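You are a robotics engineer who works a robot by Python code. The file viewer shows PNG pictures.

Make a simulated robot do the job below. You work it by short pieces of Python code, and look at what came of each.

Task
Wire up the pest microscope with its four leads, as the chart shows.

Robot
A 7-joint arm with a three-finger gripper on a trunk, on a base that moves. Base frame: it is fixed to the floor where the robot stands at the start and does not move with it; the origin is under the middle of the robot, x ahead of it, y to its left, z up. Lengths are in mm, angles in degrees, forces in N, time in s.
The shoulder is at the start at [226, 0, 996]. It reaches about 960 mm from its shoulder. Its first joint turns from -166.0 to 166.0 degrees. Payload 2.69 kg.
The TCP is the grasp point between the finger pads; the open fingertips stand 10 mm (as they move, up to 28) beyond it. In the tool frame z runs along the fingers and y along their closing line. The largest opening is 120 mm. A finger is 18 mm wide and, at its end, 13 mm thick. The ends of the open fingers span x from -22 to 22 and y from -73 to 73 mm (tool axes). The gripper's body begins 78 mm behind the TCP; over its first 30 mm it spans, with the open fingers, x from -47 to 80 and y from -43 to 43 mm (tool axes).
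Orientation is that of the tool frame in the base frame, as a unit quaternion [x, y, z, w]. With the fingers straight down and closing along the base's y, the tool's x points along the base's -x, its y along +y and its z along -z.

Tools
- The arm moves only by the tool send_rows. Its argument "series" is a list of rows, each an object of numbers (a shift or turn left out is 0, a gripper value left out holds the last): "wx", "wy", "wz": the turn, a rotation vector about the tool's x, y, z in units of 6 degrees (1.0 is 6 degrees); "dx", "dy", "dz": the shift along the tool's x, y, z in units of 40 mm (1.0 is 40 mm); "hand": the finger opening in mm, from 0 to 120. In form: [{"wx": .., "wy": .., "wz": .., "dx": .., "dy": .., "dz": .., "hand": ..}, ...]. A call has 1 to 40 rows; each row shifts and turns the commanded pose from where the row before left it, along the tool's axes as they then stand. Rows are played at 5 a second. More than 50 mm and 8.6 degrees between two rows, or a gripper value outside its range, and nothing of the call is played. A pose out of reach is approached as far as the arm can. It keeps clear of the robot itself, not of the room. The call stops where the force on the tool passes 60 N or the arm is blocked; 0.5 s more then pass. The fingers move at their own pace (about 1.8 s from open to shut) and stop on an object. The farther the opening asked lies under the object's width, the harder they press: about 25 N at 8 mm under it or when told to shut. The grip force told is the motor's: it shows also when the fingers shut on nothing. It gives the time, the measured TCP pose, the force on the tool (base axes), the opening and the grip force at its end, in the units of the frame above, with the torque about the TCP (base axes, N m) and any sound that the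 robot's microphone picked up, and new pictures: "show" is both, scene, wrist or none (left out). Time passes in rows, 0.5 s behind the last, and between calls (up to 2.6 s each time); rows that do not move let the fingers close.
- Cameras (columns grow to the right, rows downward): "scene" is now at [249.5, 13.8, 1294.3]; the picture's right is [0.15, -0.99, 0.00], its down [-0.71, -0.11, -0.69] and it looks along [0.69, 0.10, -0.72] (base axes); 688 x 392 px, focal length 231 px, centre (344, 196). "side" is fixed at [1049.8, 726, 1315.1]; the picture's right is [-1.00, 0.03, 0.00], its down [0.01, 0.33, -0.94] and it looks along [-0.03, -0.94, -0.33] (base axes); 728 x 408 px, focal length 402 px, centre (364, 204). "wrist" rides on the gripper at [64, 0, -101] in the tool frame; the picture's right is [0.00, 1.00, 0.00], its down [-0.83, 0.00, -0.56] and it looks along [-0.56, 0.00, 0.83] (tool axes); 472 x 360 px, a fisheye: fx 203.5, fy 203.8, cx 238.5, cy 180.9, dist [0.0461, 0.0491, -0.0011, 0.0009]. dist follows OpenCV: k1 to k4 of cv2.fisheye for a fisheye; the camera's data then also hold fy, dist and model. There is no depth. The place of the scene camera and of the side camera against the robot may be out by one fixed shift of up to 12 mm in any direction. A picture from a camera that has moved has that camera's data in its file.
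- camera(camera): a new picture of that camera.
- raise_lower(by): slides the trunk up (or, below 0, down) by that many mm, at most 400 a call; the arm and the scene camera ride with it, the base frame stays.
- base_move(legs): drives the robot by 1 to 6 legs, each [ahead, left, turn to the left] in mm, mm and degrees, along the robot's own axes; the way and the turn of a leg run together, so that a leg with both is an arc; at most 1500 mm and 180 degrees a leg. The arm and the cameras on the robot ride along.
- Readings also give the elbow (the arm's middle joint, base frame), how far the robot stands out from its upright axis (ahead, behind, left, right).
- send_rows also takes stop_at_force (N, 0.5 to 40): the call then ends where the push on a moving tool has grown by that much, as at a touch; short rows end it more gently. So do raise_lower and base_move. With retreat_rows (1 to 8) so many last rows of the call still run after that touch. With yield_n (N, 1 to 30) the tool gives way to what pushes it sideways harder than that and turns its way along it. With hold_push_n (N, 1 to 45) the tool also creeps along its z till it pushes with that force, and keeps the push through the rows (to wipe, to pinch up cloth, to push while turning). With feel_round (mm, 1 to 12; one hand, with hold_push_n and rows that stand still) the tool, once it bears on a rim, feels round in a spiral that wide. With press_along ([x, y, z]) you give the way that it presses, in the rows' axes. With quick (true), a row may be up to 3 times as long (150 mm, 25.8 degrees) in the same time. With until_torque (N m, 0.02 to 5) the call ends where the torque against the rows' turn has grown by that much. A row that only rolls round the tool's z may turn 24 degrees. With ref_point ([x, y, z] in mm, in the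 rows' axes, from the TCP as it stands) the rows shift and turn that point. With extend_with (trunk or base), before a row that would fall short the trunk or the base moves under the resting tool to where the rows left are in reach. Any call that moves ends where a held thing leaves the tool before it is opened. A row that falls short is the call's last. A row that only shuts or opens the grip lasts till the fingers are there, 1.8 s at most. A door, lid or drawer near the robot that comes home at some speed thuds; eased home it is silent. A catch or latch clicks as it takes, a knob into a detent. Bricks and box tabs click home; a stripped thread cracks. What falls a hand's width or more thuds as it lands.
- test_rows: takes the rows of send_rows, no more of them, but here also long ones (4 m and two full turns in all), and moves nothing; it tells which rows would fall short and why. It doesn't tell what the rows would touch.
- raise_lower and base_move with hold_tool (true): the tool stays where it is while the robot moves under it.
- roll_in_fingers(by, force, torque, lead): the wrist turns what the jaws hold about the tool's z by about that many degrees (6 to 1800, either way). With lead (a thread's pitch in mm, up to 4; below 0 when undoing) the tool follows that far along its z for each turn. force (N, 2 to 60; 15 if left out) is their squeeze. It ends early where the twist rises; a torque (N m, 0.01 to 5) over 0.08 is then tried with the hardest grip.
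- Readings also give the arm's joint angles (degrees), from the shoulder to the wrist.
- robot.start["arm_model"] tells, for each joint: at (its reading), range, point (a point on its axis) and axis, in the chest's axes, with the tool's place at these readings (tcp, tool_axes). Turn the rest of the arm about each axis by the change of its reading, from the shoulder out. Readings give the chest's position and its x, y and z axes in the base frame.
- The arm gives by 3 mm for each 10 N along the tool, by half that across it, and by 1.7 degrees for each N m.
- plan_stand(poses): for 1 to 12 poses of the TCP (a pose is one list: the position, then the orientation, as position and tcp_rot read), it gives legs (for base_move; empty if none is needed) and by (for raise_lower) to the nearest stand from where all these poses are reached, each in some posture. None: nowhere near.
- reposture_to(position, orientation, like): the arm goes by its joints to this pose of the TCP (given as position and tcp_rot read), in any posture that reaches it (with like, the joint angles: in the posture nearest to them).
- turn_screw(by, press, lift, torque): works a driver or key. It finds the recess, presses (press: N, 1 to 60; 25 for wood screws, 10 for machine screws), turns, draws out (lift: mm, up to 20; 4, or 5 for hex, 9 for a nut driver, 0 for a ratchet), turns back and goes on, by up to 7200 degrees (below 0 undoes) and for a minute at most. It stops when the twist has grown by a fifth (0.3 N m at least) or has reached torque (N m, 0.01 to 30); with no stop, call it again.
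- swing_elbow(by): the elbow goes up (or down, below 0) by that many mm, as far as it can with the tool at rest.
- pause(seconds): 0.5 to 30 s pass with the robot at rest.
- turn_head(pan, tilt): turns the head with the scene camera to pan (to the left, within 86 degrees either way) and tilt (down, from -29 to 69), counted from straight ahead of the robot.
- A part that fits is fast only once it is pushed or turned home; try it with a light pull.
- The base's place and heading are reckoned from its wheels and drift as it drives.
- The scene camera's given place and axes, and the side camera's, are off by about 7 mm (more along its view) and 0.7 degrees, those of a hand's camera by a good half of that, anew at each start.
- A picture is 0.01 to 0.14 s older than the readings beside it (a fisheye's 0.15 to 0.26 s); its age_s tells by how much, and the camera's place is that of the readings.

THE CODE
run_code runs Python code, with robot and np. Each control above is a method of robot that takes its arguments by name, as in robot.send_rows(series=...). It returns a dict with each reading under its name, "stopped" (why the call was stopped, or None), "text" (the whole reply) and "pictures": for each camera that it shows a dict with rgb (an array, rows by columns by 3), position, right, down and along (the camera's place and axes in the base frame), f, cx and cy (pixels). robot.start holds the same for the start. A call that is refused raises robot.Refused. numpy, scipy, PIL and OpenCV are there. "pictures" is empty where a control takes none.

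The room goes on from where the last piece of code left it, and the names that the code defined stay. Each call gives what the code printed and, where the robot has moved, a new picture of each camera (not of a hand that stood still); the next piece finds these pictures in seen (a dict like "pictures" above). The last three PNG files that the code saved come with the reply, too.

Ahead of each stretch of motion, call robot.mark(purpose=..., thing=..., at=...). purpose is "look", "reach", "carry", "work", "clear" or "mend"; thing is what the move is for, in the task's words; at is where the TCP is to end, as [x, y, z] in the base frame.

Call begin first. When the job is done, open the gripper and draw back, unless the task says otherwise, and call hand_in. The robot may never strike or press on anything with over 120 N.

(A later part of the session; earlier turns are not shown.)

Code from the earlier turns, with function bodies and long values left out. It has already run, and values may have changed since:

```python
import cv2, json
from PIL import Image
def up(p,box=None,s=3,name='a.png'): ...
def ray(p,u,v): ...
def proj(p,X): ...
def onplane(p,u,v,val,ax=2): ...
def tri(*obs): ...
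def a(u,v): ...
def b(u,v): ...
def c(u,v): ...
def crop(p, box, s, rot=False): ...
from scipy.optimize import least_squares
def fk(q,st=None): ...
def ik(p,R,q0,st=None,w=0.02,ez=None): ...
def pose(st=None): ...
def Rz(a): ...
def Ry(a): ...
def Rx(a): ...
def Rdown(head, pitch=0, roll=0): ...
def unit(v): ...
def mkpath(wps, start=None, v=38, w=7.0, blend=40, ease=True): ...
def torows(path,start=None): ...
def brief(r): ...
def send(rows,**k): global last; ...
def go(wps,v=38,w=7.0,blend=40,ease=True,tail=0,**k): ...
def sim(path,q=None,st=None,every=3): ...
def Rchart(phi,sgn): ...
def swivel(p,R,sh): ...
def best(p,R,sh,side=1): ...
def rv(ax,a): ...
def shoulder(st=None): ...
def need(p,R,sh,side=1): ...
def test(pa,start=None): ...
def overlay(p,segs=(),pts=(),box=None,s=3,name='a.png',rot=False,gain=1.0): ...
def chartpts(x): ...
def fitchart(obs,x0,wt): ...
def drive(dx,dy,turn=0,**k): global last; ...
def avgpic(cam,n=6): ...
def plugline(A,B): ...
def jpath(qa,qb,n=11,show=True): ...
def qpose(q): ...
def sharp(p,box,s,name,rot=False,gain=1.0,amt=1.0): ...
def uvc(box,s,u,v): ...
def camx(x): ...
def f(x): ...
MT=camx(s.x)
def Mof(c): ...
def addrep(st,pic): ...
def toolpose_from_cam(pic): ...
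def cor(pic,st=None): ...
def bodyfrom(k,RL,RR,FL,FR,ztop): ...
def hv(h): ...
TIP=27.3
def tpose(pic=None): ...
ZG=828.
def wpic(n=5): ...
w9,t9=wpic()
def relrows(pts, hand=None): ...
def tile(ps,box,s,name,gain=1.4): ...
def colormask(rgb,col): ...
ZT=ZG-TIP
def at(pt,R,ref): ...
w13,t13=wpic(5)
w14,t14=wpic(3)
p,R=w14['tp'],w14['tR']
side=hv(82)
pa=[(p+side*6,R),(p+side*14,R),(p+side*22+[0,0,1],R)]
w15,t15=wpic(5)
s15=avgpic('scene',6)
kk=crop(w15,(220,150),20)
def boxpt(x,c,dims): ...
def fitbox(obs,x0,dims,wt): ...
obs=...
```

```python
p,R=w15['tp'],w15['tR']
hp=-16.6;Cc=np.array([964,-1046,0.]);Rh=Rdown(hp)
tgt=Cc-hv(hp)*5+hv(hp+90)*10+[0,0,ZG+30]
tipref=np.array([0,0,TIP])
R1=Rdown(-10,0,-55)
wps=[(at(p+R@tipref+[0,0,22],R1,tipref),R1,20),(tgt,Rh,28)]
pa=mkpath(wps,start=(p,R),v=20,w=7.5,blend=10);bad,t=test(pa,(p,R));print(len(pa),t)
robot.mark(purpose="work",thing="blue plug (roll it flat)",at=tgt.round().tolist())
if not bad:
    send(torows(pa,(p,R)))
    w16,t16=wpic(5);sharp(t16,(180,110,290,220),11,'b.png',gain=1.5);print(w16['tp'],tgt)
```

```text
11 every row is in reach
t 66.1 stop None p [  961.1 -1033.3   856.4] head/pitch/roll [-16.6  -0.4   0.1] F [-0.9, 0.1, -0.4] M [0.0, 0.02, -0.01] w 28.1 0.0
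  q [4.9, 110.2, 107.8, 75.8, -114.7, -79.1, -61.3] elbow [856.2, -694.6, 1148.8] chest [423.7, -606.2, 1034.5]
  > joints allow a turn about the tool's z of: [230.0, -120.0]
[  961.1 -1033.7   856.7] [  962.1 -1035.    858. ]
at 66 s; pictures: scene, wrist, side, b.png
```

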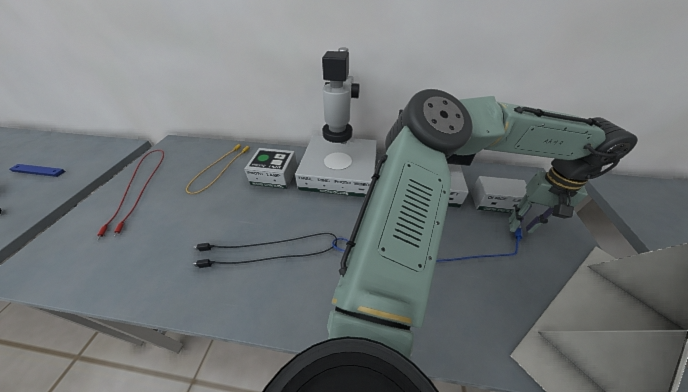

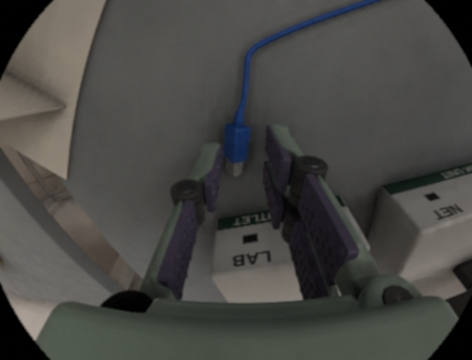

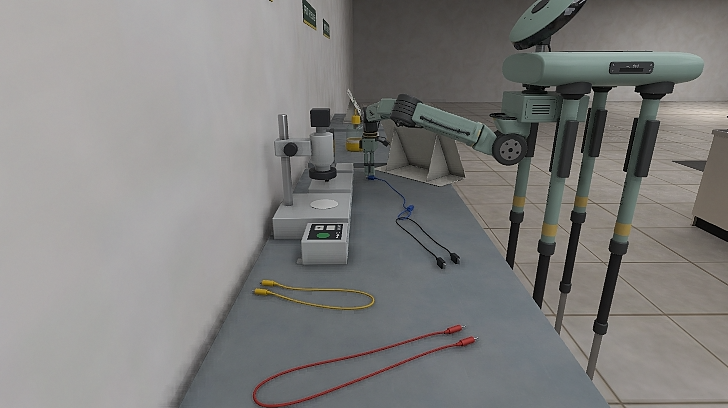

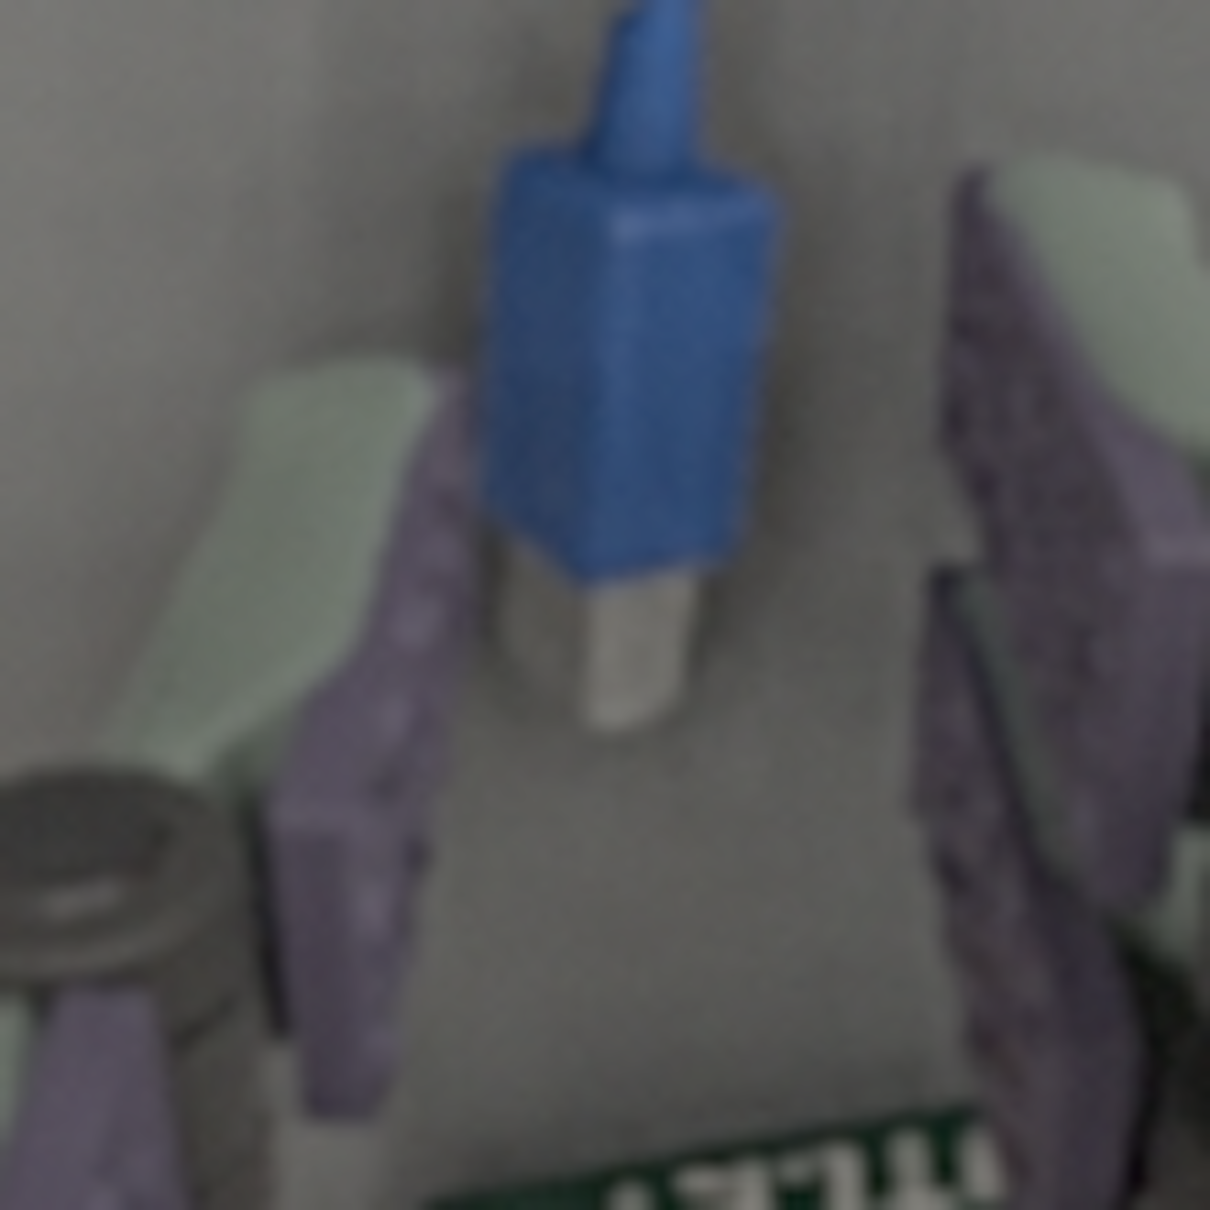

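```python
k16=crop(w16,(180,110),11)
obs2=[((-1,-1,1),k16(615,228)),((-1,1,1),k16(785,195)),((-1,-1,-1),k16(500,160)),((1,-1,1),k16(588,592)),((1,1,1),k16(742,552)),((1,-1,-1),k16(483,515))]
xb2=fitbox(obs2,np.array([960,-1040,ZT+9.2,-16,0,-36.]),(27,13.5,13.5),np.array([0,0,.5,0,.05,0]))
xb3=fitbox(obs+obs2,np.array([960,-1040,ZT+9.2,-16,0,-36.]),(27,13.5,13.5),np.array([0,0,0,0,.0,0]))
for c_ in ((-1,-1,1),(1,-1,1),(-1,1,-1),(1,1,-1)): print(c_,w16['tR'].T@(boxpt(xb2,c_,(27,13.5,13.5))-w16['tp']))
sharp(t16,(200,200,472,310),5,'a.png',gain=1.4,rot=False)
```

```text
[  958.7 -1038.    809.5   -20.7     2.2   -35.7] res [ 0.  -0.1 -0.   0.  -0.1 -0.1 -0.   0.5  0.2 -0.  -0.1 -0.2]
[  958.5 -1038.    810.1   -20.4     0.3   -35.8] res [-1.8 -0.4  0.7  1.4  1.8  0.3 -0.9 -1.  -1.2 -0.3  1.2  0.8  1.  -0.2 -0.2 -0.8 -0.3 -0.3 -0.4 -0.2 -0.1  0.7  0.2  0.3 -0.2  0.3]
(-1, -1, 1) [14.  -5.4 37.4]
(1, -1, 1) [-12.9  -7.3  38.2]
(-1, 1, -1) [14.4 -2.3 56.2]
(1, 1, -1) [-12.5  -4.2  57. ]
at 66 s; pictures: a.png
```

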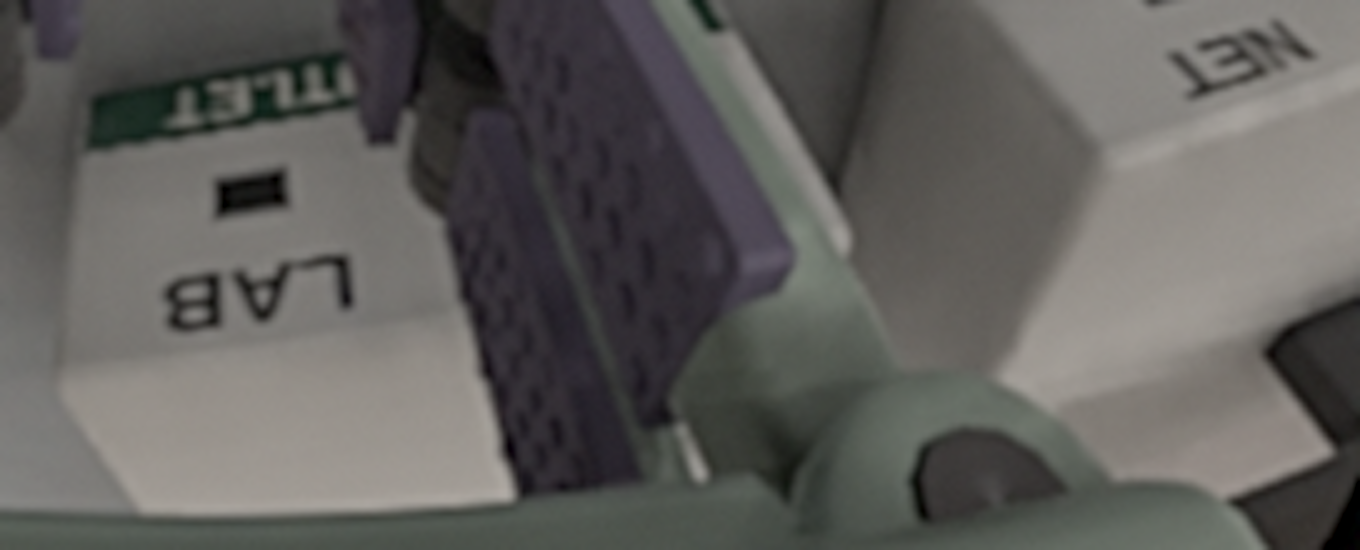

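```python
p,R=w16['tp'],w16['tR'];Rh=Rdown(-20)
q1=p+R@np.array([0.5,11.7,5]);
pa=[(p+R@np.array([0,6,1.5]),Rdown(-18.5)),(q1,Rh),(q1+[0,0,-2.5],Rh),(q1+[0,0,-4.5],Rh)]
send(torows(pa,(p,R)))
send([{'dx':0}]*3+[{'dy':1.5/40}]*9+[{'dx':0}]*5,hold_push_n=4)
w17,t17=wpic(3);sharp(t17,(170,110,280,220),11,'b.png',gain=1.6);print(w17['tp'])
```

```text
t 67.2 stop None p [  964.  -1022.5   848.7] head/pitch/roll [-20.    0.1   0.1] F [-0.1, 0.1, 0.7] M [0.0, -0.03, -0.01] w 28.1 0.0
  q [2.4, 108.0, 105.1, 78.3, -110.8, -79.7, -59.4] elbow [865.1, -681.0, 1137.9] chest [423.7, -606.2, 1034.5]
  > joints allow a turn about the tool's z of: [230.0, -120.0]
t 70.9 stop None p [  968.  -1010.1   842. ] head/pitch/roll [-20.    0.2  -0.1] F [1.3, 1.6, 4.4] M [-0.06, 0.02, -0.01] w 27.4 0.1
  q [0.3, 107.5, 104.9, 80.0, -110.0, -78.9, -59.1] elbow [866.7, -667.2, 1135.0] chest [423.5, -606.1, 1034.5]
  > mean force: [0.02, 0.54, 2.99]
  > joints allow a turn about the tool's z of: [230.0, -120.0]
[  967.1 -1009.7   842.5]
at 71 s; pictures: scene, wrist, side, b.png
```

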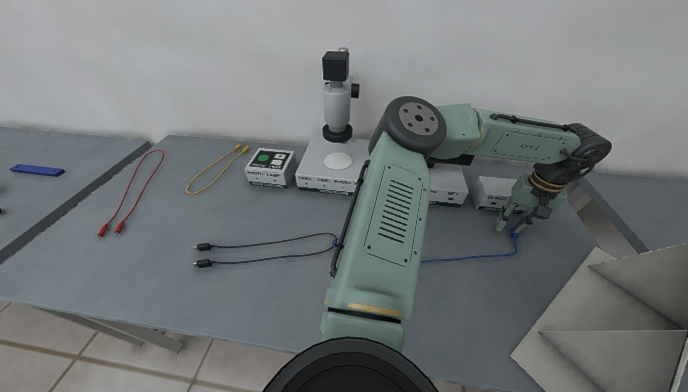

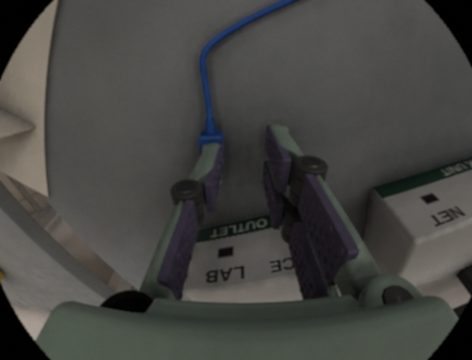

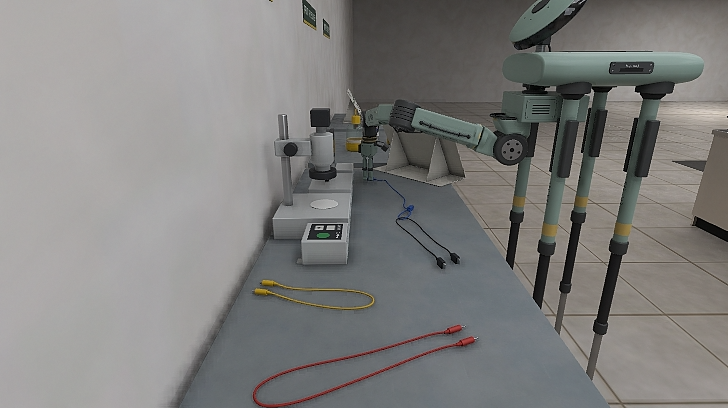

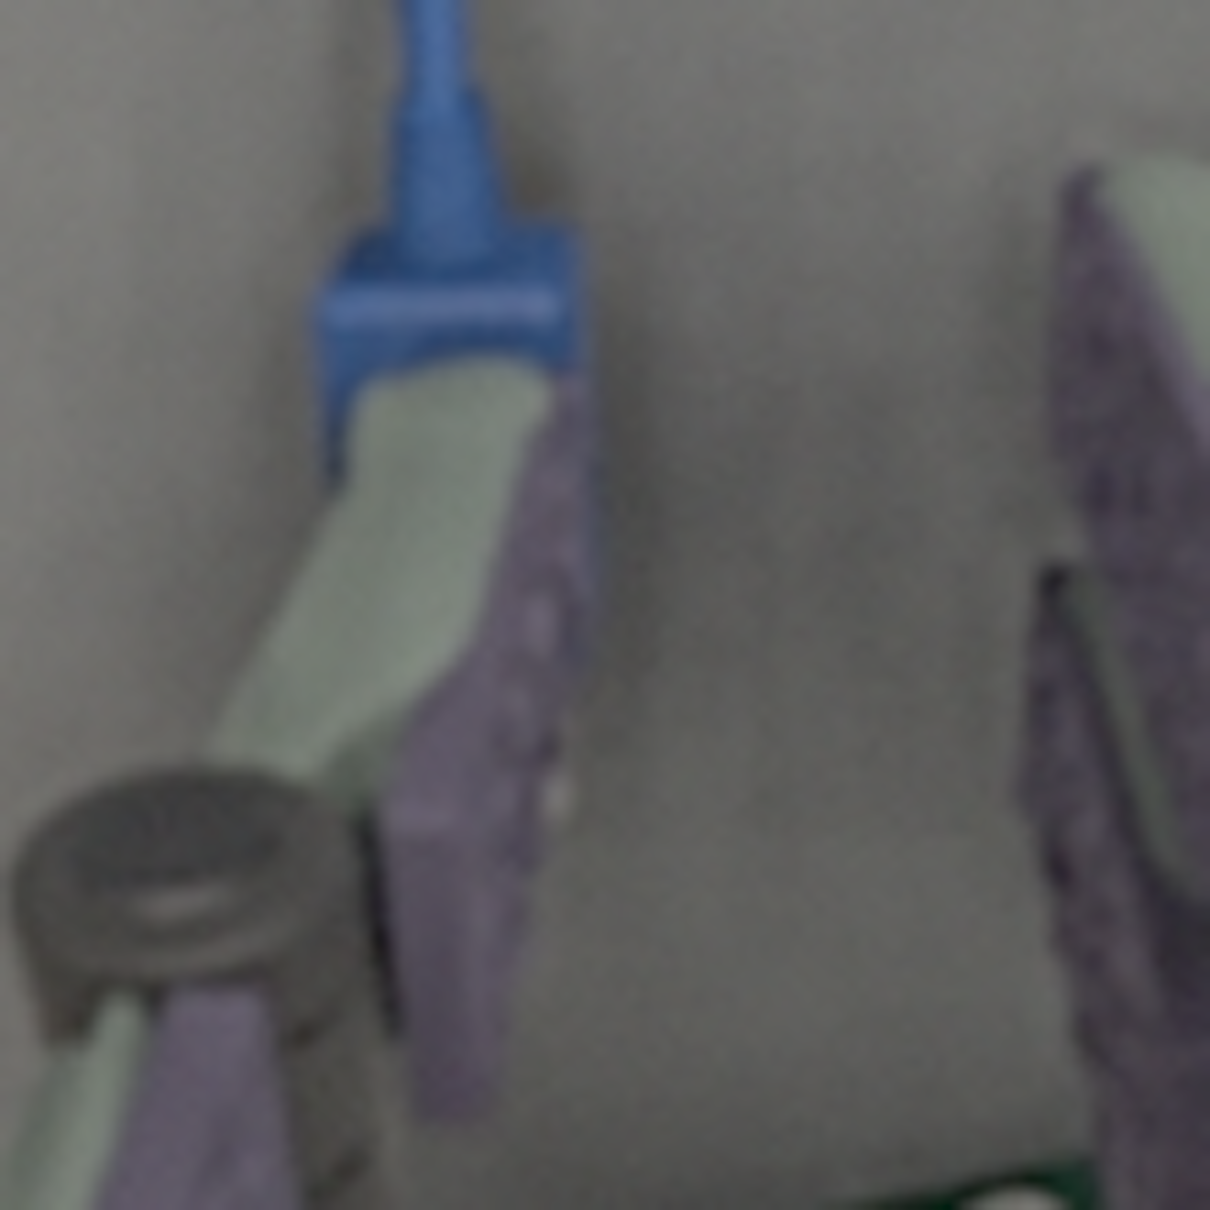

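```python
k17=crop(t17,(170,110),11);q_=[onplane(*k17(*uv),TIP+.3) for uv in ((312,295),(580,295))];print(q_)
yc=(q_[0][1]+q_[1][1])/2;xr=q_[0][0]
robot.mark(purpose="reach",thing="blue lead's first plug",at=(pose()[0]+pose()[1]@np.array([xr-7,yc,13])).round().tolist())
send(relrows([(0,0,-5),((xr-7)*.4,yc*.35,-7),((xr-7)*.9,yc*.85,-6),(xr-7,yc,-3)]))
w18,t18=wpic(5);sharp(t18,(195,105,295,205),12,'b.png',gain=1.6);print(w18['tp'])
```

```text
[array([ 13.5, -29.7,  27.6]), array([ 13.3, -13.8,  27.6])]
t 72.0 stop None p [  955.7 -1027.6   843.3] head/pitch/roll [-20.    0.2   0. ] F [-0.8, 0.6, -0.2] M [-0.02, 0.02, -0.01] w 28.3 0.0
  q [2.8, 107.1, 104.5, 79.2, -109.6, -79.6, -61.0] elbow [865.5, -684.1, 1132.0] chest [423.8, -606.3, 1034.4]
  > joints allow a turn about the tool's z of: [230.0, -120.0]
[  955.3 -1028.1   843.4]
at 72 s; pictures: scene, wrist, side, b.png
```

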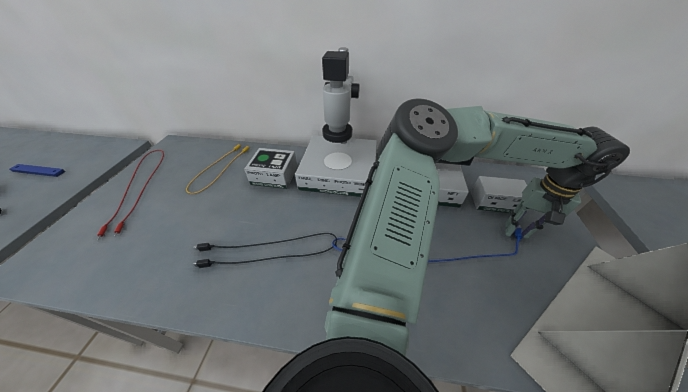

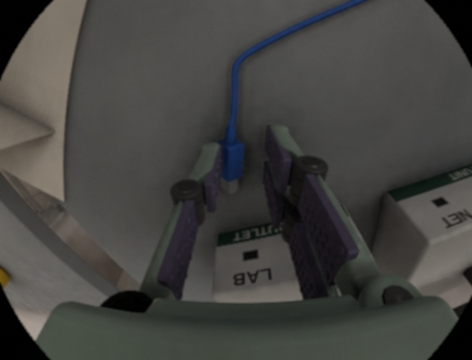

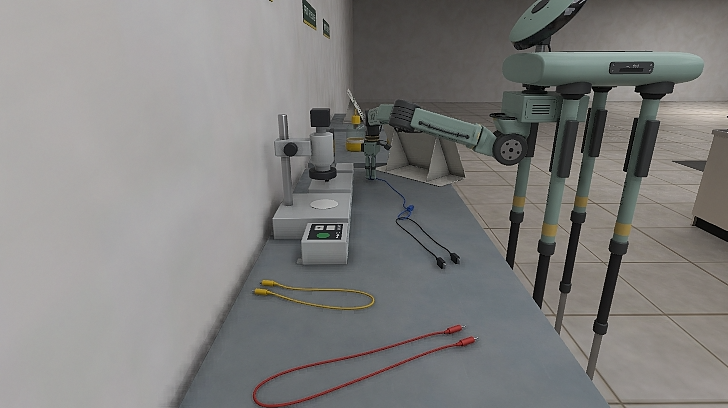

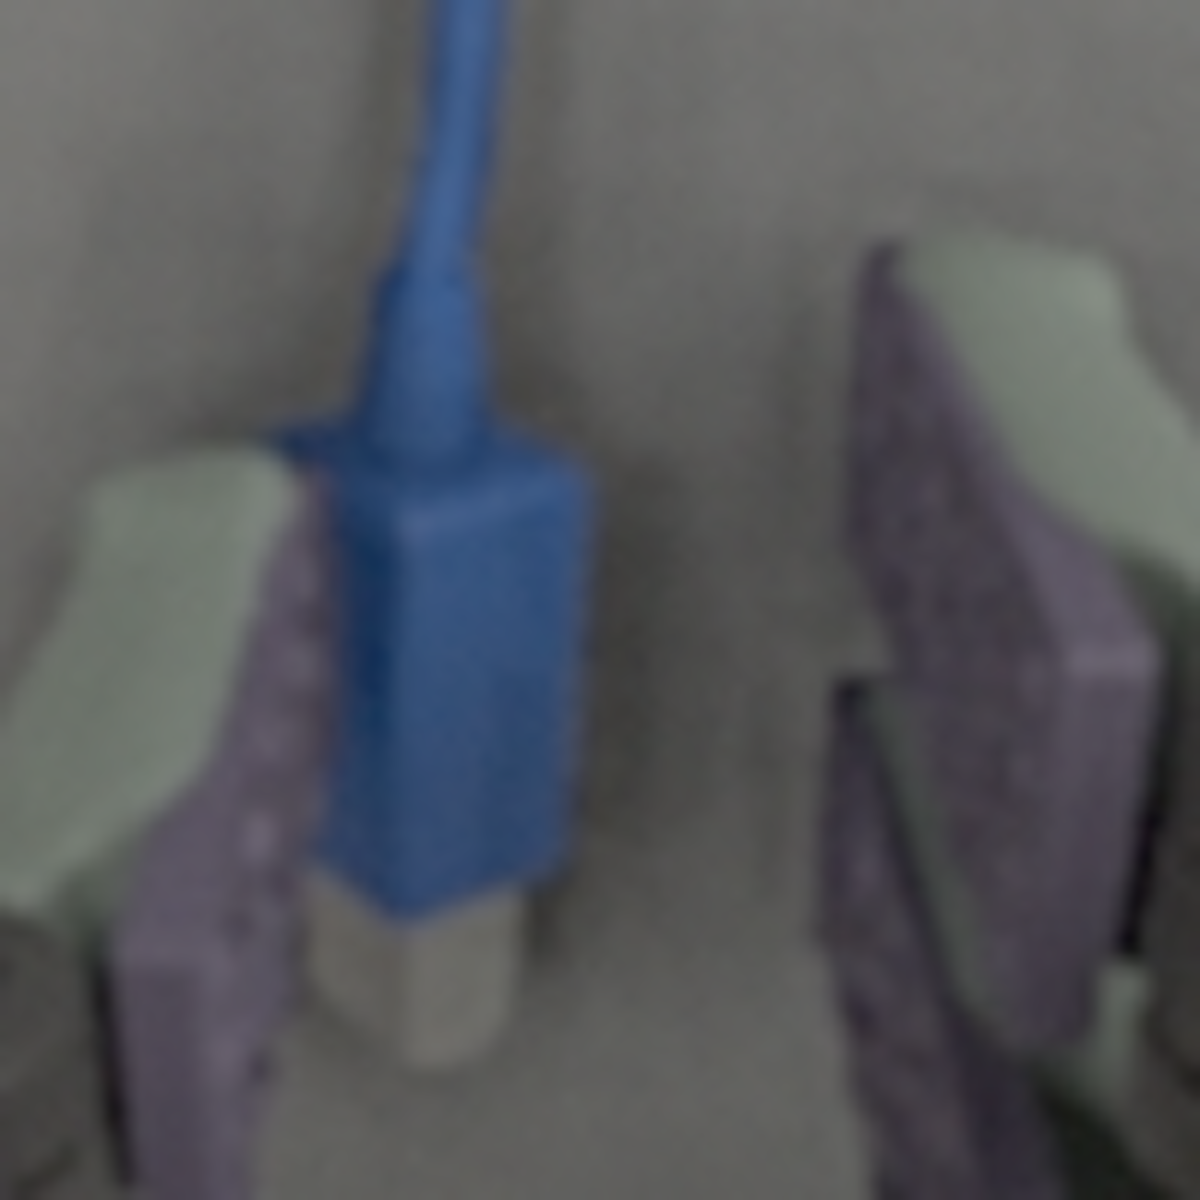

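```python
def f(x):
    e=[proj(o[0],boxpt(x[:6],c,x[6:9]))-np.array(o[1:]) for c,o in obs2]
    xx=x[:6].copy();xx[:3]+=x[9:12]
    e+=[proj(o[0],boxpt(xx,c,x[6:9]))-np.array(o[1:]) for c,o in obs]
    return np.concatenate(e+[x[9:12]/2*.5,[(x[6]-27)]])
s_=least_squares(f,np.r_[xb3,27,13.5,15,0,0,0]);print(s_.x,s_.fun)
k18=crop(w18,(195,105),12)
obs18=[((-1,-1,1),k18(405,522)),((-1,1,1),k18(597,470)),((-1,-1,-1),k18(262,437)),((1,-1,1),k18(402,932)),((1,1,1),k18(572,862))]
for dims in ((27,13.5,13.5),(27,13.5,15.5)):
    x18=fitbox(obs18,np.array([960,-1038,ZT+10,-20,0,-36.]),dims,np.array([0,0,.7,0,.1,0]))
    print([ (w18['tR'].T@(boxpt(x18,c_,dims)-w18['tp'])).round(1).tolist() for c_ in ((-1,0,0),(1,0,0),(0,1,1),(0,-1,-1),(0,-1,1),(0,1,-1))])
```

```text
[  958.5 -1038.1   810.2   -20.1     0.    -35.6    26.7    12.2    13.2     0.7    -1.4    -0.8] [ 0.3 -0.7 -1.3 -0.1  0.4  0.1  0.5  0.3 -0.5  0.3  0.6  0.2 -0.9 -0.1 -0.   1.   0.9  0.2 -0.2 -0.4 -0.4 -0.3  0.6  0.   0.2 -0.5  0.2 -0.4 -0.2
 -0.3]
[  958.1 -1039.    810.5   -22.1     1.4   -39. ] res [ 0.   0.2  0.1 -0.5  0.1  0.1 -0.3  0.4  0.1 -0. ]
[[7.2, -8.8, 32.6], [-19.8, -9.8, 33.4], [-6.7, 0.2, 32.0], [-5.9, -18.8, 33.9], [-6.5, -10.3, 23.5], [-6.0, -8.3, 42.4]]
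[  958.1 -1039.4   809.7   -22.      1.2   -37.6] res [ 0.1  0.3  0.5 -0.2 -0.9 -0.8 -0.2  0.6  0.5  0.4]
[[7.1, -9.2, 33.4], [-19.9, -10.1, 34.1], [-6.8, 0.4, 31.7], [-6.0, -19.7, 35.7], [-6.6, -10.2, 23.5], [-6.2, -9.0, 44.0]]
at 72 s; pictures: none, as the robot has not moved
```

```python
from scipy import ndimage as ndi
def blob(p,X,rad=14,dbg=False):
    uv=proj(p,X);g=p.get('f32',p['rgb'].astype(np.float32)).mean(2)
    u0,v0=int(round(uv[0])),int(round(uv[1]));sub=g[v0-rad:v0+rad+1,u0-rad:u0+rad+1]
    if sub.shape!=(2*rad+1,2*rad+1): return None
    yy,xx=np.mgrid[-rad:rad+1,-rad:rad+1];near=np.hypot(xx,yy)<=rad*.5
    sm=ndi.gaussian_filter(sub,1);iy,ix=np.unravel_index(np.argmin(np.where(near,sm,999)),sm.shape)
    bg=np.percentile(sub,75);lo=sm[iy,ix];th=(bg+lo)/2+.1*(bg-lo)
    lab,_=ndi.label(sub<th);mk=ndi.binary_dilation(lab==lab[iy,ix],iterations=1)
    wgt=np.clip((bg-sub)/(.7*(bg-lo))-.15,0,1)*mk
    return np.array([u0+(wgt*xx).sum()/wgt.sum(),v0+(wgt*yy).sum()/wgt.sum()]),wgt.sum()
def locate(ps,X,rad=14):
    ob=[]
    for p_ in ps:
        b_=blob(p_,X,rad)
        if b_ is not None: ob.append((p_,*b_[0]));print('  blob',b_[0],'area %.0f'%b_[1],'pred',proj(p_,X))
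    X,e=tri(*ob);print(X,e);return X
LAB=locate([w13,w14,w15,w16,w17,w18],np.array([1037,-1051,832.]))
NET=locate([w16,w17,w18],np.array([1047,-870,832.]),12)
# knuckles from the picture at opening 28 (t16 crop 180,110 x11 and t11)
def f(x): return np.concatenate([proj(MT,[x[0],-x[1],x[2]])-np.array([185.5,187.5]),proj(MT,[13+x[0],x[1],x[2]])-np.array([311.5,162.5])])
s_=least_squares(f,[11,26,-18]);print('knuckle end x,y,z',s_.x,s_.fun)
kx=crop(w18,(200,200),1)
overlay(w18,[],[LAB,NET],(200,160,472,310),5,'a.png',gain=1.4)
```

```text
blob [230.8 260.7] area 90 pred [233.5 259.9]
  blob [224.6 263.5] area 95 pred [227.6 262.9]
  blob [218.1 247.6] area 74 pred [220.4 246.3]
  blob [249.8 238.1] area 115 pred [247.5 236.3]
  blob [225.1 251.8] area 130 pred [224.4 249.4]
  blob [250.1 254.7] area 128 pred [249.2 252.1]
[ 1035.6 -1049.6   835.6] [0.4 0.7 0.6 0.9 0.1 0.5]
  blob [431.6 196.3] area 79 pred [427.6 195.8]
  blob [429.1 198.1] area 110 pred [425.4 198.5]
  blob [439.4 201.6] area 98 pred [437.2 201.2]
[1048.9 -865.4  832.1] [0.9 0.4 0.9]
knuckle end x,y,z [  9.4  27.  -23.2] [ 0. -0.  0.  0.]
at 72 s; pictures: a.png
```

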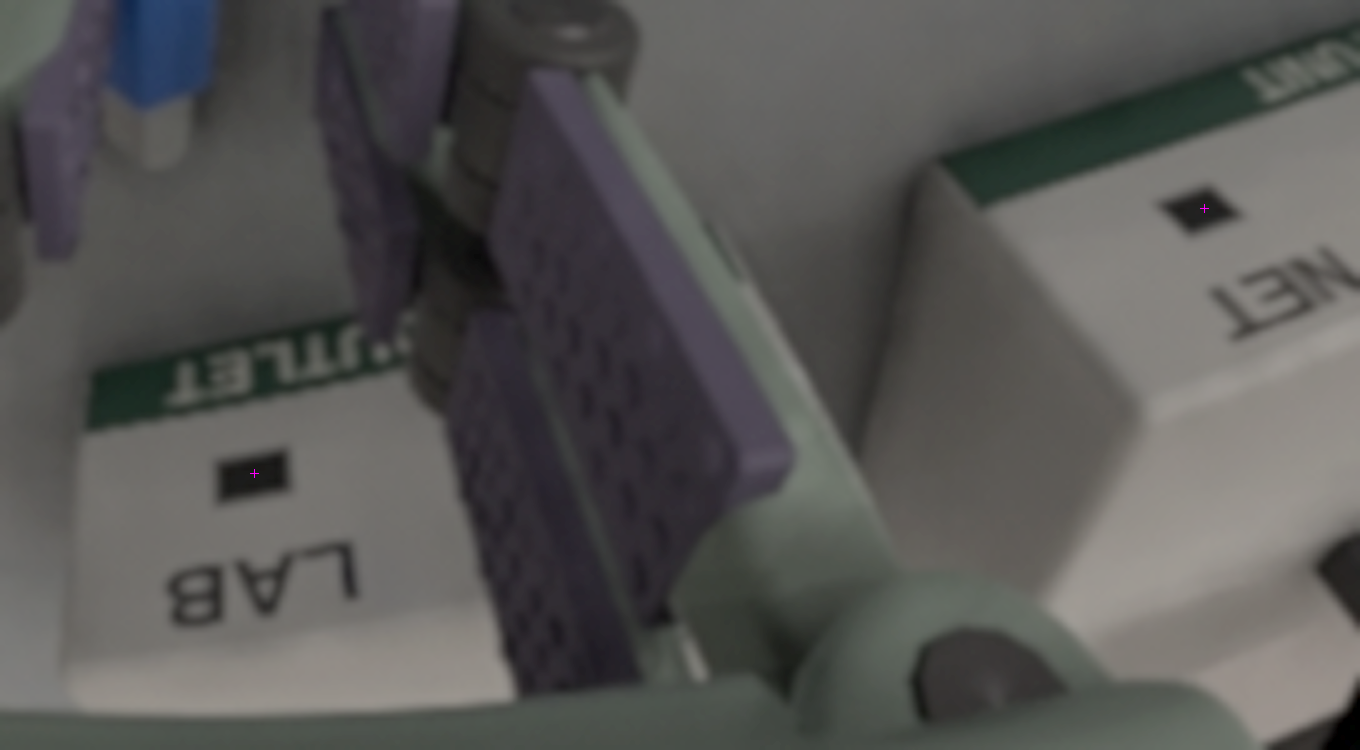

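```python
kx=crop(w18,(200,160),5)
for n,(u,v) in dict(outlet=((92,372),(355,317)),link=((940,160),(1355,29))).items():
    A_,B_=onplane(*kx(*u),ZT),onplane(*kx(*v),ZT);d=B_-A_;print(n,A_,B_,np.degrees(np.arctan2(d[1],d[0]))-90)
print('top',onplane(*kx(66,660),1034,0),'socket corners',[onplane(*kx(*uv),1035.6,0) for uv in ((216,459),(288,448),(290,490),(215,503))])
p,R=w18['tp'],w18['tR']
Cp=np.array([958.1,-1039.2,ZT+9.5]);hp=-22
Rg_=Rdown(hp,0,9)
ref=np.array([-7.5,0,TIP-6.2])
Pg=at(Cp,Rg_,ref);print(Pg, 'lowest finger edge',min((Pg+Rg_@np.array([0,-y,TIP]))[2] for y in (9.5+9,14+9))-ZT)
```

```text
outlet [ 1038.1 -1083.3   800.7] [ 1040.7 -1029.    800.7] -2.8033206369539414
link [1046.3 -905.9  800.7] [1052.1 -789.5  800.7] -2.890108230924014
top [ 1034.  -1081.3   865.9] socket corners [array([ 1035.6, -1056.4,   830.8]), array([ 1035.6, -1043.4,   831.8]), array([ 1035.6, -1043.6,   840.5]), array([ 1035.6, -1056.7,   839.9])]
[  949.9 -1039.5   831. ] lowest finger edge -0.221660407615218
at 72 s; pictures: none, as the robot has not moved
```

```python
Rg_=Rdown(hp,0,8);Cp[2]=801.3+9.4;ref=np.array([-7.5,0,TIP-5.6])
Pg=at(Cp,Rg_,ref)
pa=mkpath([(Pg+[0,0,12],Rg_,27),(Pg,Rg_,27)],start=(p,R),v=6,w=4,blend=3)
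robot.mark(purpose="reach",thing="blue lead's first plug",at=Pg.round().tolist())
send(torows(pa,(p,R)),stop_at_force=4);print(Pg)
w19,t19=wpic(3);sharp(t19,(195,115,295,215),10,'a.png',gain=1.6)
```

```text
t 74.0 stop None p [  949.  -1039.5   832.5] head/pitch/roll [-21.9   0.2   8. ] F [0.0, -0.5, 0.2] M [0.01, -0.01, -0.03] w 26.6 0.0
  q [10.0, 107.1, 108.6, 74.4, -107.8, -84.5, -60.9] elbow [855.7, -723.0, 1129.1] chest [423.8, -606.3, 1035.3]
  > joints allow a turn about the tool's z of: [230.0, -120.0]
[  950.  -1039.2   832.2]
at 74 s; pictures: scene, wrist, side, a.png
```

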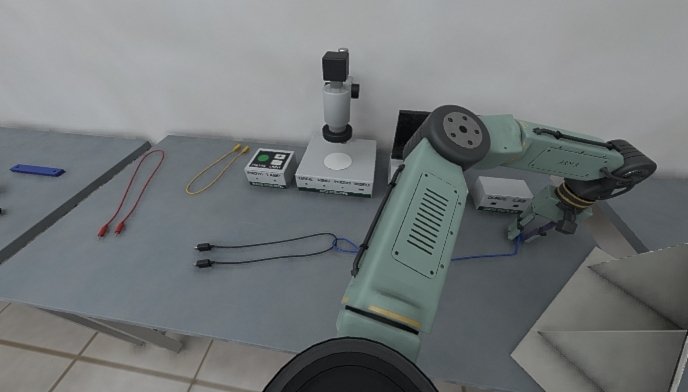

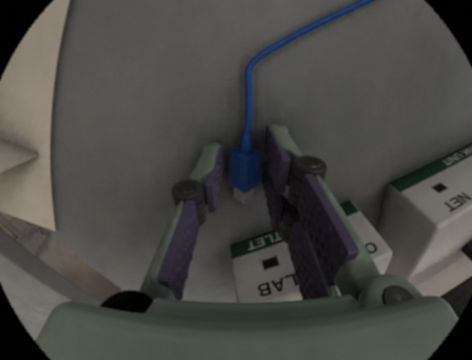

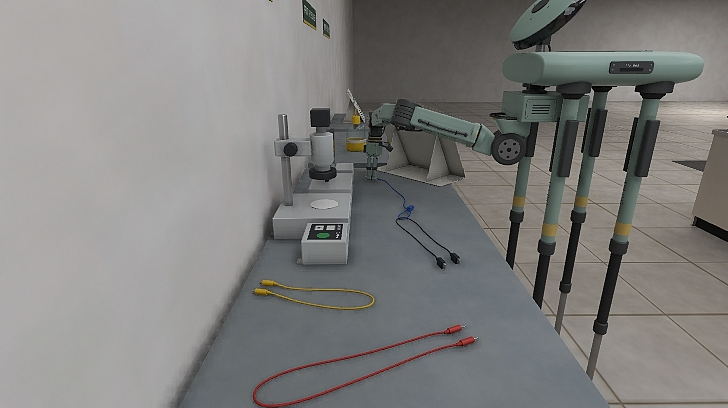

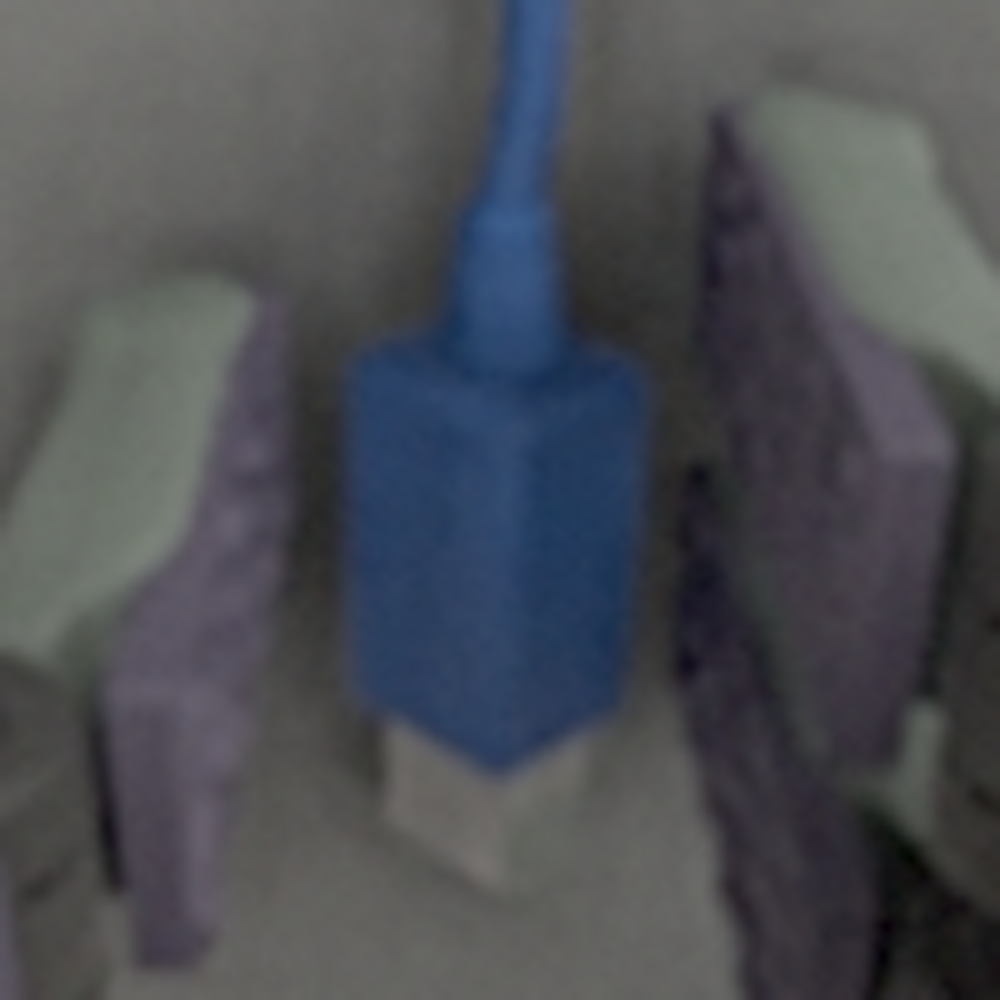

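```python
send([{'hand':0}])
w20,t20=wpic(5);sharp(t20,(205,125,285,215),12,'a.png',gain=1.7)
```

```text
t 74.8 stop None p [  949.  -1039.5   832.4] head/pitch/roll [-21.9   0.2   8. ] F [-0.9, -0.2, 0.8] M [0.0, 0.03, 0.01] w 21.4 25.1
  q [10.0, 107.1, 108.6, 74.4, -107.8, -84.5, -60.9] elbow [855.7, -723.0, 1129.1] chest [423.7, -606.3, 1035.3]
  > mean force: [0.04, 0.16, 0.17]
  > joints allow a turn about the tool's z of: [230.0, -120.0]
at 75 s; pictures: scene, wrist, side, a.png
```

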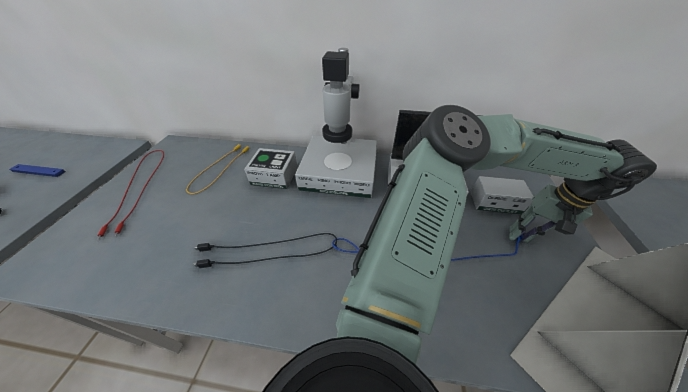

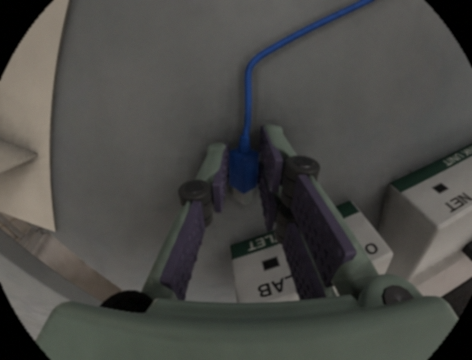

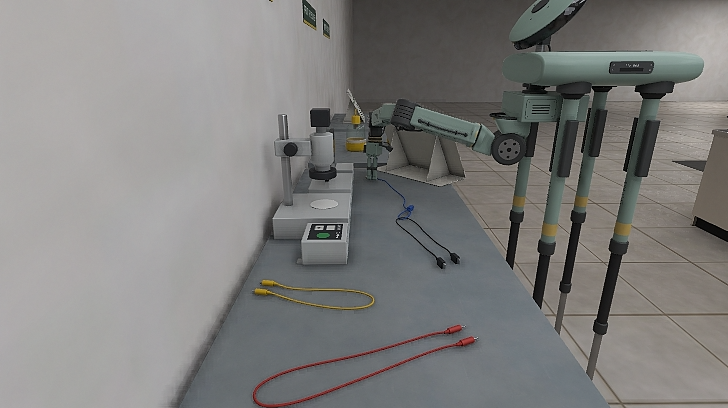

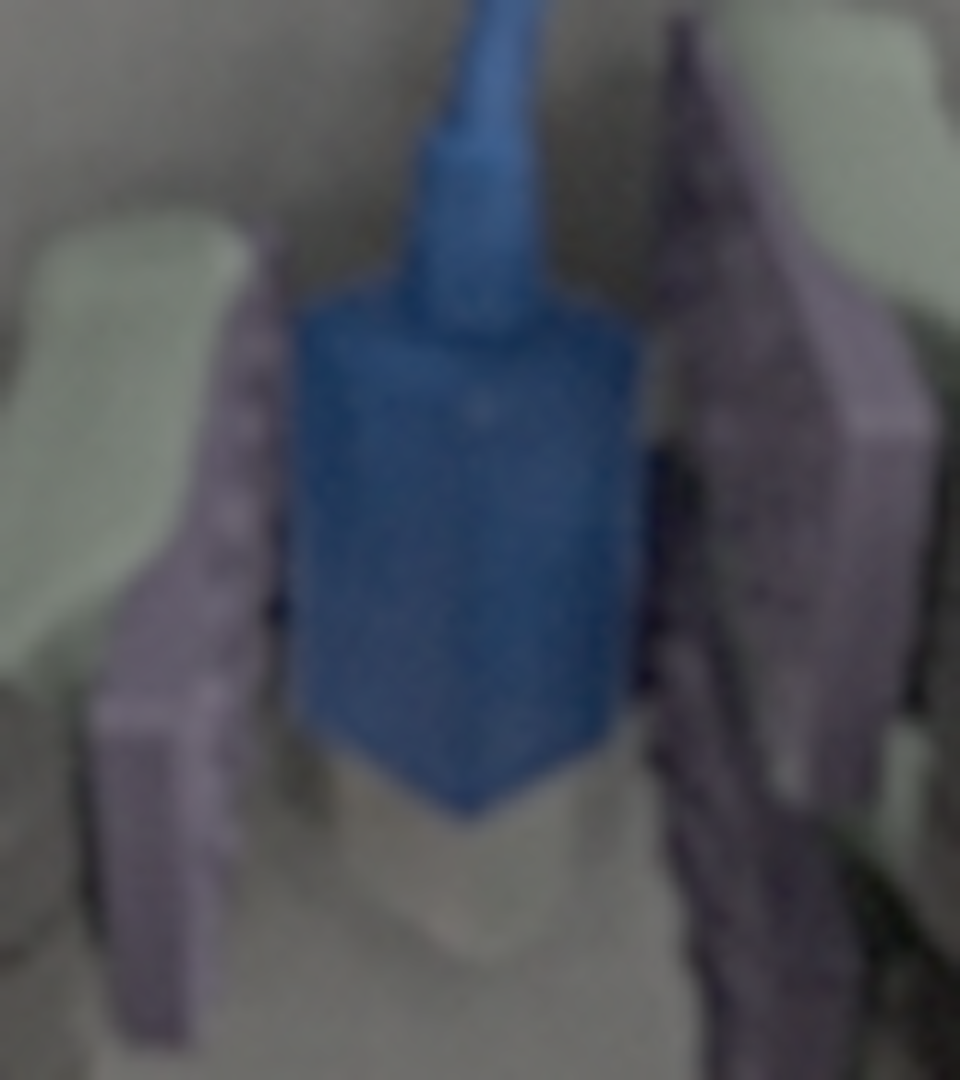

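```python
from scipy.spatial import ConvexHull
_s=np.random.RandomState(0).randn(600,3);_s/=np.linalg.norm(_s,axis=1)[:,None]
def rbox(dims,r_):
    return np.sign(_s)*(np.array(dims)/2-r_)+_s*r_
def contour(p,col,box,frac=.5,S=6):
    m=colormask(p['f32'],col)/(p['f32'].mean(2)+10) if col!='black' else -p['f32'].mean(2)
    sub=cv2.resize(m[box[1]:box[3],box[0]:box[2]],None,fx=S,fy=S,interpolation=cv2.INTER_CUBIC)
    hi=np.percentile(sub,90);lo=np.percentile(sub,15)
    cs,_=cv2.findContours((sub>lo+(hi-lo)*frac).astype(np.uint8),cv2.RETR_EXTERNAL,cv2.CHAIN_APPROX_NONE)
    c_=max(cs,key=len)[:,0,:].astype(float)
    return (c_+.5)/S-.5+np.array(box[:2])
def hulldist(uv,pts):
    h=ConvexHull(uv);return (pts@h.equations[:,:2].T+h.equations[:,2]).max(1),uv[h.vertices]
# plug frame: x to the nose, y = wide axis, z = thin axis.  in tool frame: Rp = Rz(180+yaw)Ry(pitch)Rx(roll)
def Rplug(x): return Rz(180+x[3])@Ry(x[4])@Rx(x[5])
def fitrb(p,cp,x0,wt,dims,r_,name=None,box=None):
    def f(x):
        uv=proj(p,np.array(x[:3])+rbox(dims,x[6])@Rplug(x).T)
        return np.concatenate([hulldist(uv,cp)[0]/np.sqrt(len(cp)/30),(x-np.r_[x0,r_])*wt])
    s_=least_squares(f,np.r_[x0,r_],loss='soft_l1',f_scale=.3,diff_step=None,x_scale=1.0);x=s_.x
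    print(x.round(2).tolist(),'rms %.2f'%(np.sqrt(np.mean(s_.fun[:len(cp)]**2)*len(cp)/30)))
    if name:
        sharp(p,box,12,name,gain=1.7);im=np.array(Image.open(name));T=lambda uv:((uv-np.array(box[:2])+.5)*12-.5)
        hl=hulldist(proj(p,np.array(x[:3])+rbox(dims,x[6])@Rplug(x).T),cp)[1]
        cv2.polylines(im,[T(hl).astype(np.int32)],True,(0,255,0),1)
        for u in T(cp[::4]): cv2.circle(im,(int(u[0]),int(u[1])),1,(255,0,0),-1)
        Image.fromarray(im).save(name)
    return x
def bodypts(cp,vrear,uc,hw=7): return cp[~((cp[:,1]<vrear)&(abs(cp[:,0]-uc)<hw))&(cp[:,1]>vrear-8)]
cp=bodypts(contour(t20,'blue',(222,140,268,200)),152,244.5,8)
for dims in ((27,16,14),(27,15,15)):
    xp=fitrb(t20,cp,np.array([-7,0,21.7,0,0,45.]),np.array([0,0,.5,0,.2,0,.1]),dims,2.5,'a.png' if dims[1]==16 else None,(205,125,285,215))
cp=bodypts(contour(t19,'blue',(222,140,268,200)),152,245.5,8)
fitrb(t19,cp,np.array([-7,0,21.7,0,0,45.]),np.array([0,0,.5,0,.2,0,.1]),(27,16,14),2.5)
cp=bodypts(contour(t9,'blue',(232,135,268,195)),146,250.5,7)
fitrb(t9,cp,np.array([-3,4,19.3,0,0,90.]),np.array([0,0,.5,0,.2,.2,.1]),(27,16,14),2.5,'b.png',(205,115,305,215));
```

```text
[-7.28, -0.08, 21.82, -0.44, -4.6, 45.37, 1.92] rms 0.61
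[-7.2, -0.01, 21.81, -1.36, -4.52, 47.54, 1.89] rms 0.60
[-6.86, 0.28, 21.78, 0.26, -2.74, 43.48, 2.34] rms 0.29
[-2.62, 4.28, 19.18, 1.54, -2.65, 86.99, 2.51] rms 0.36
at 75 s; pictures: a.png, b.png
```

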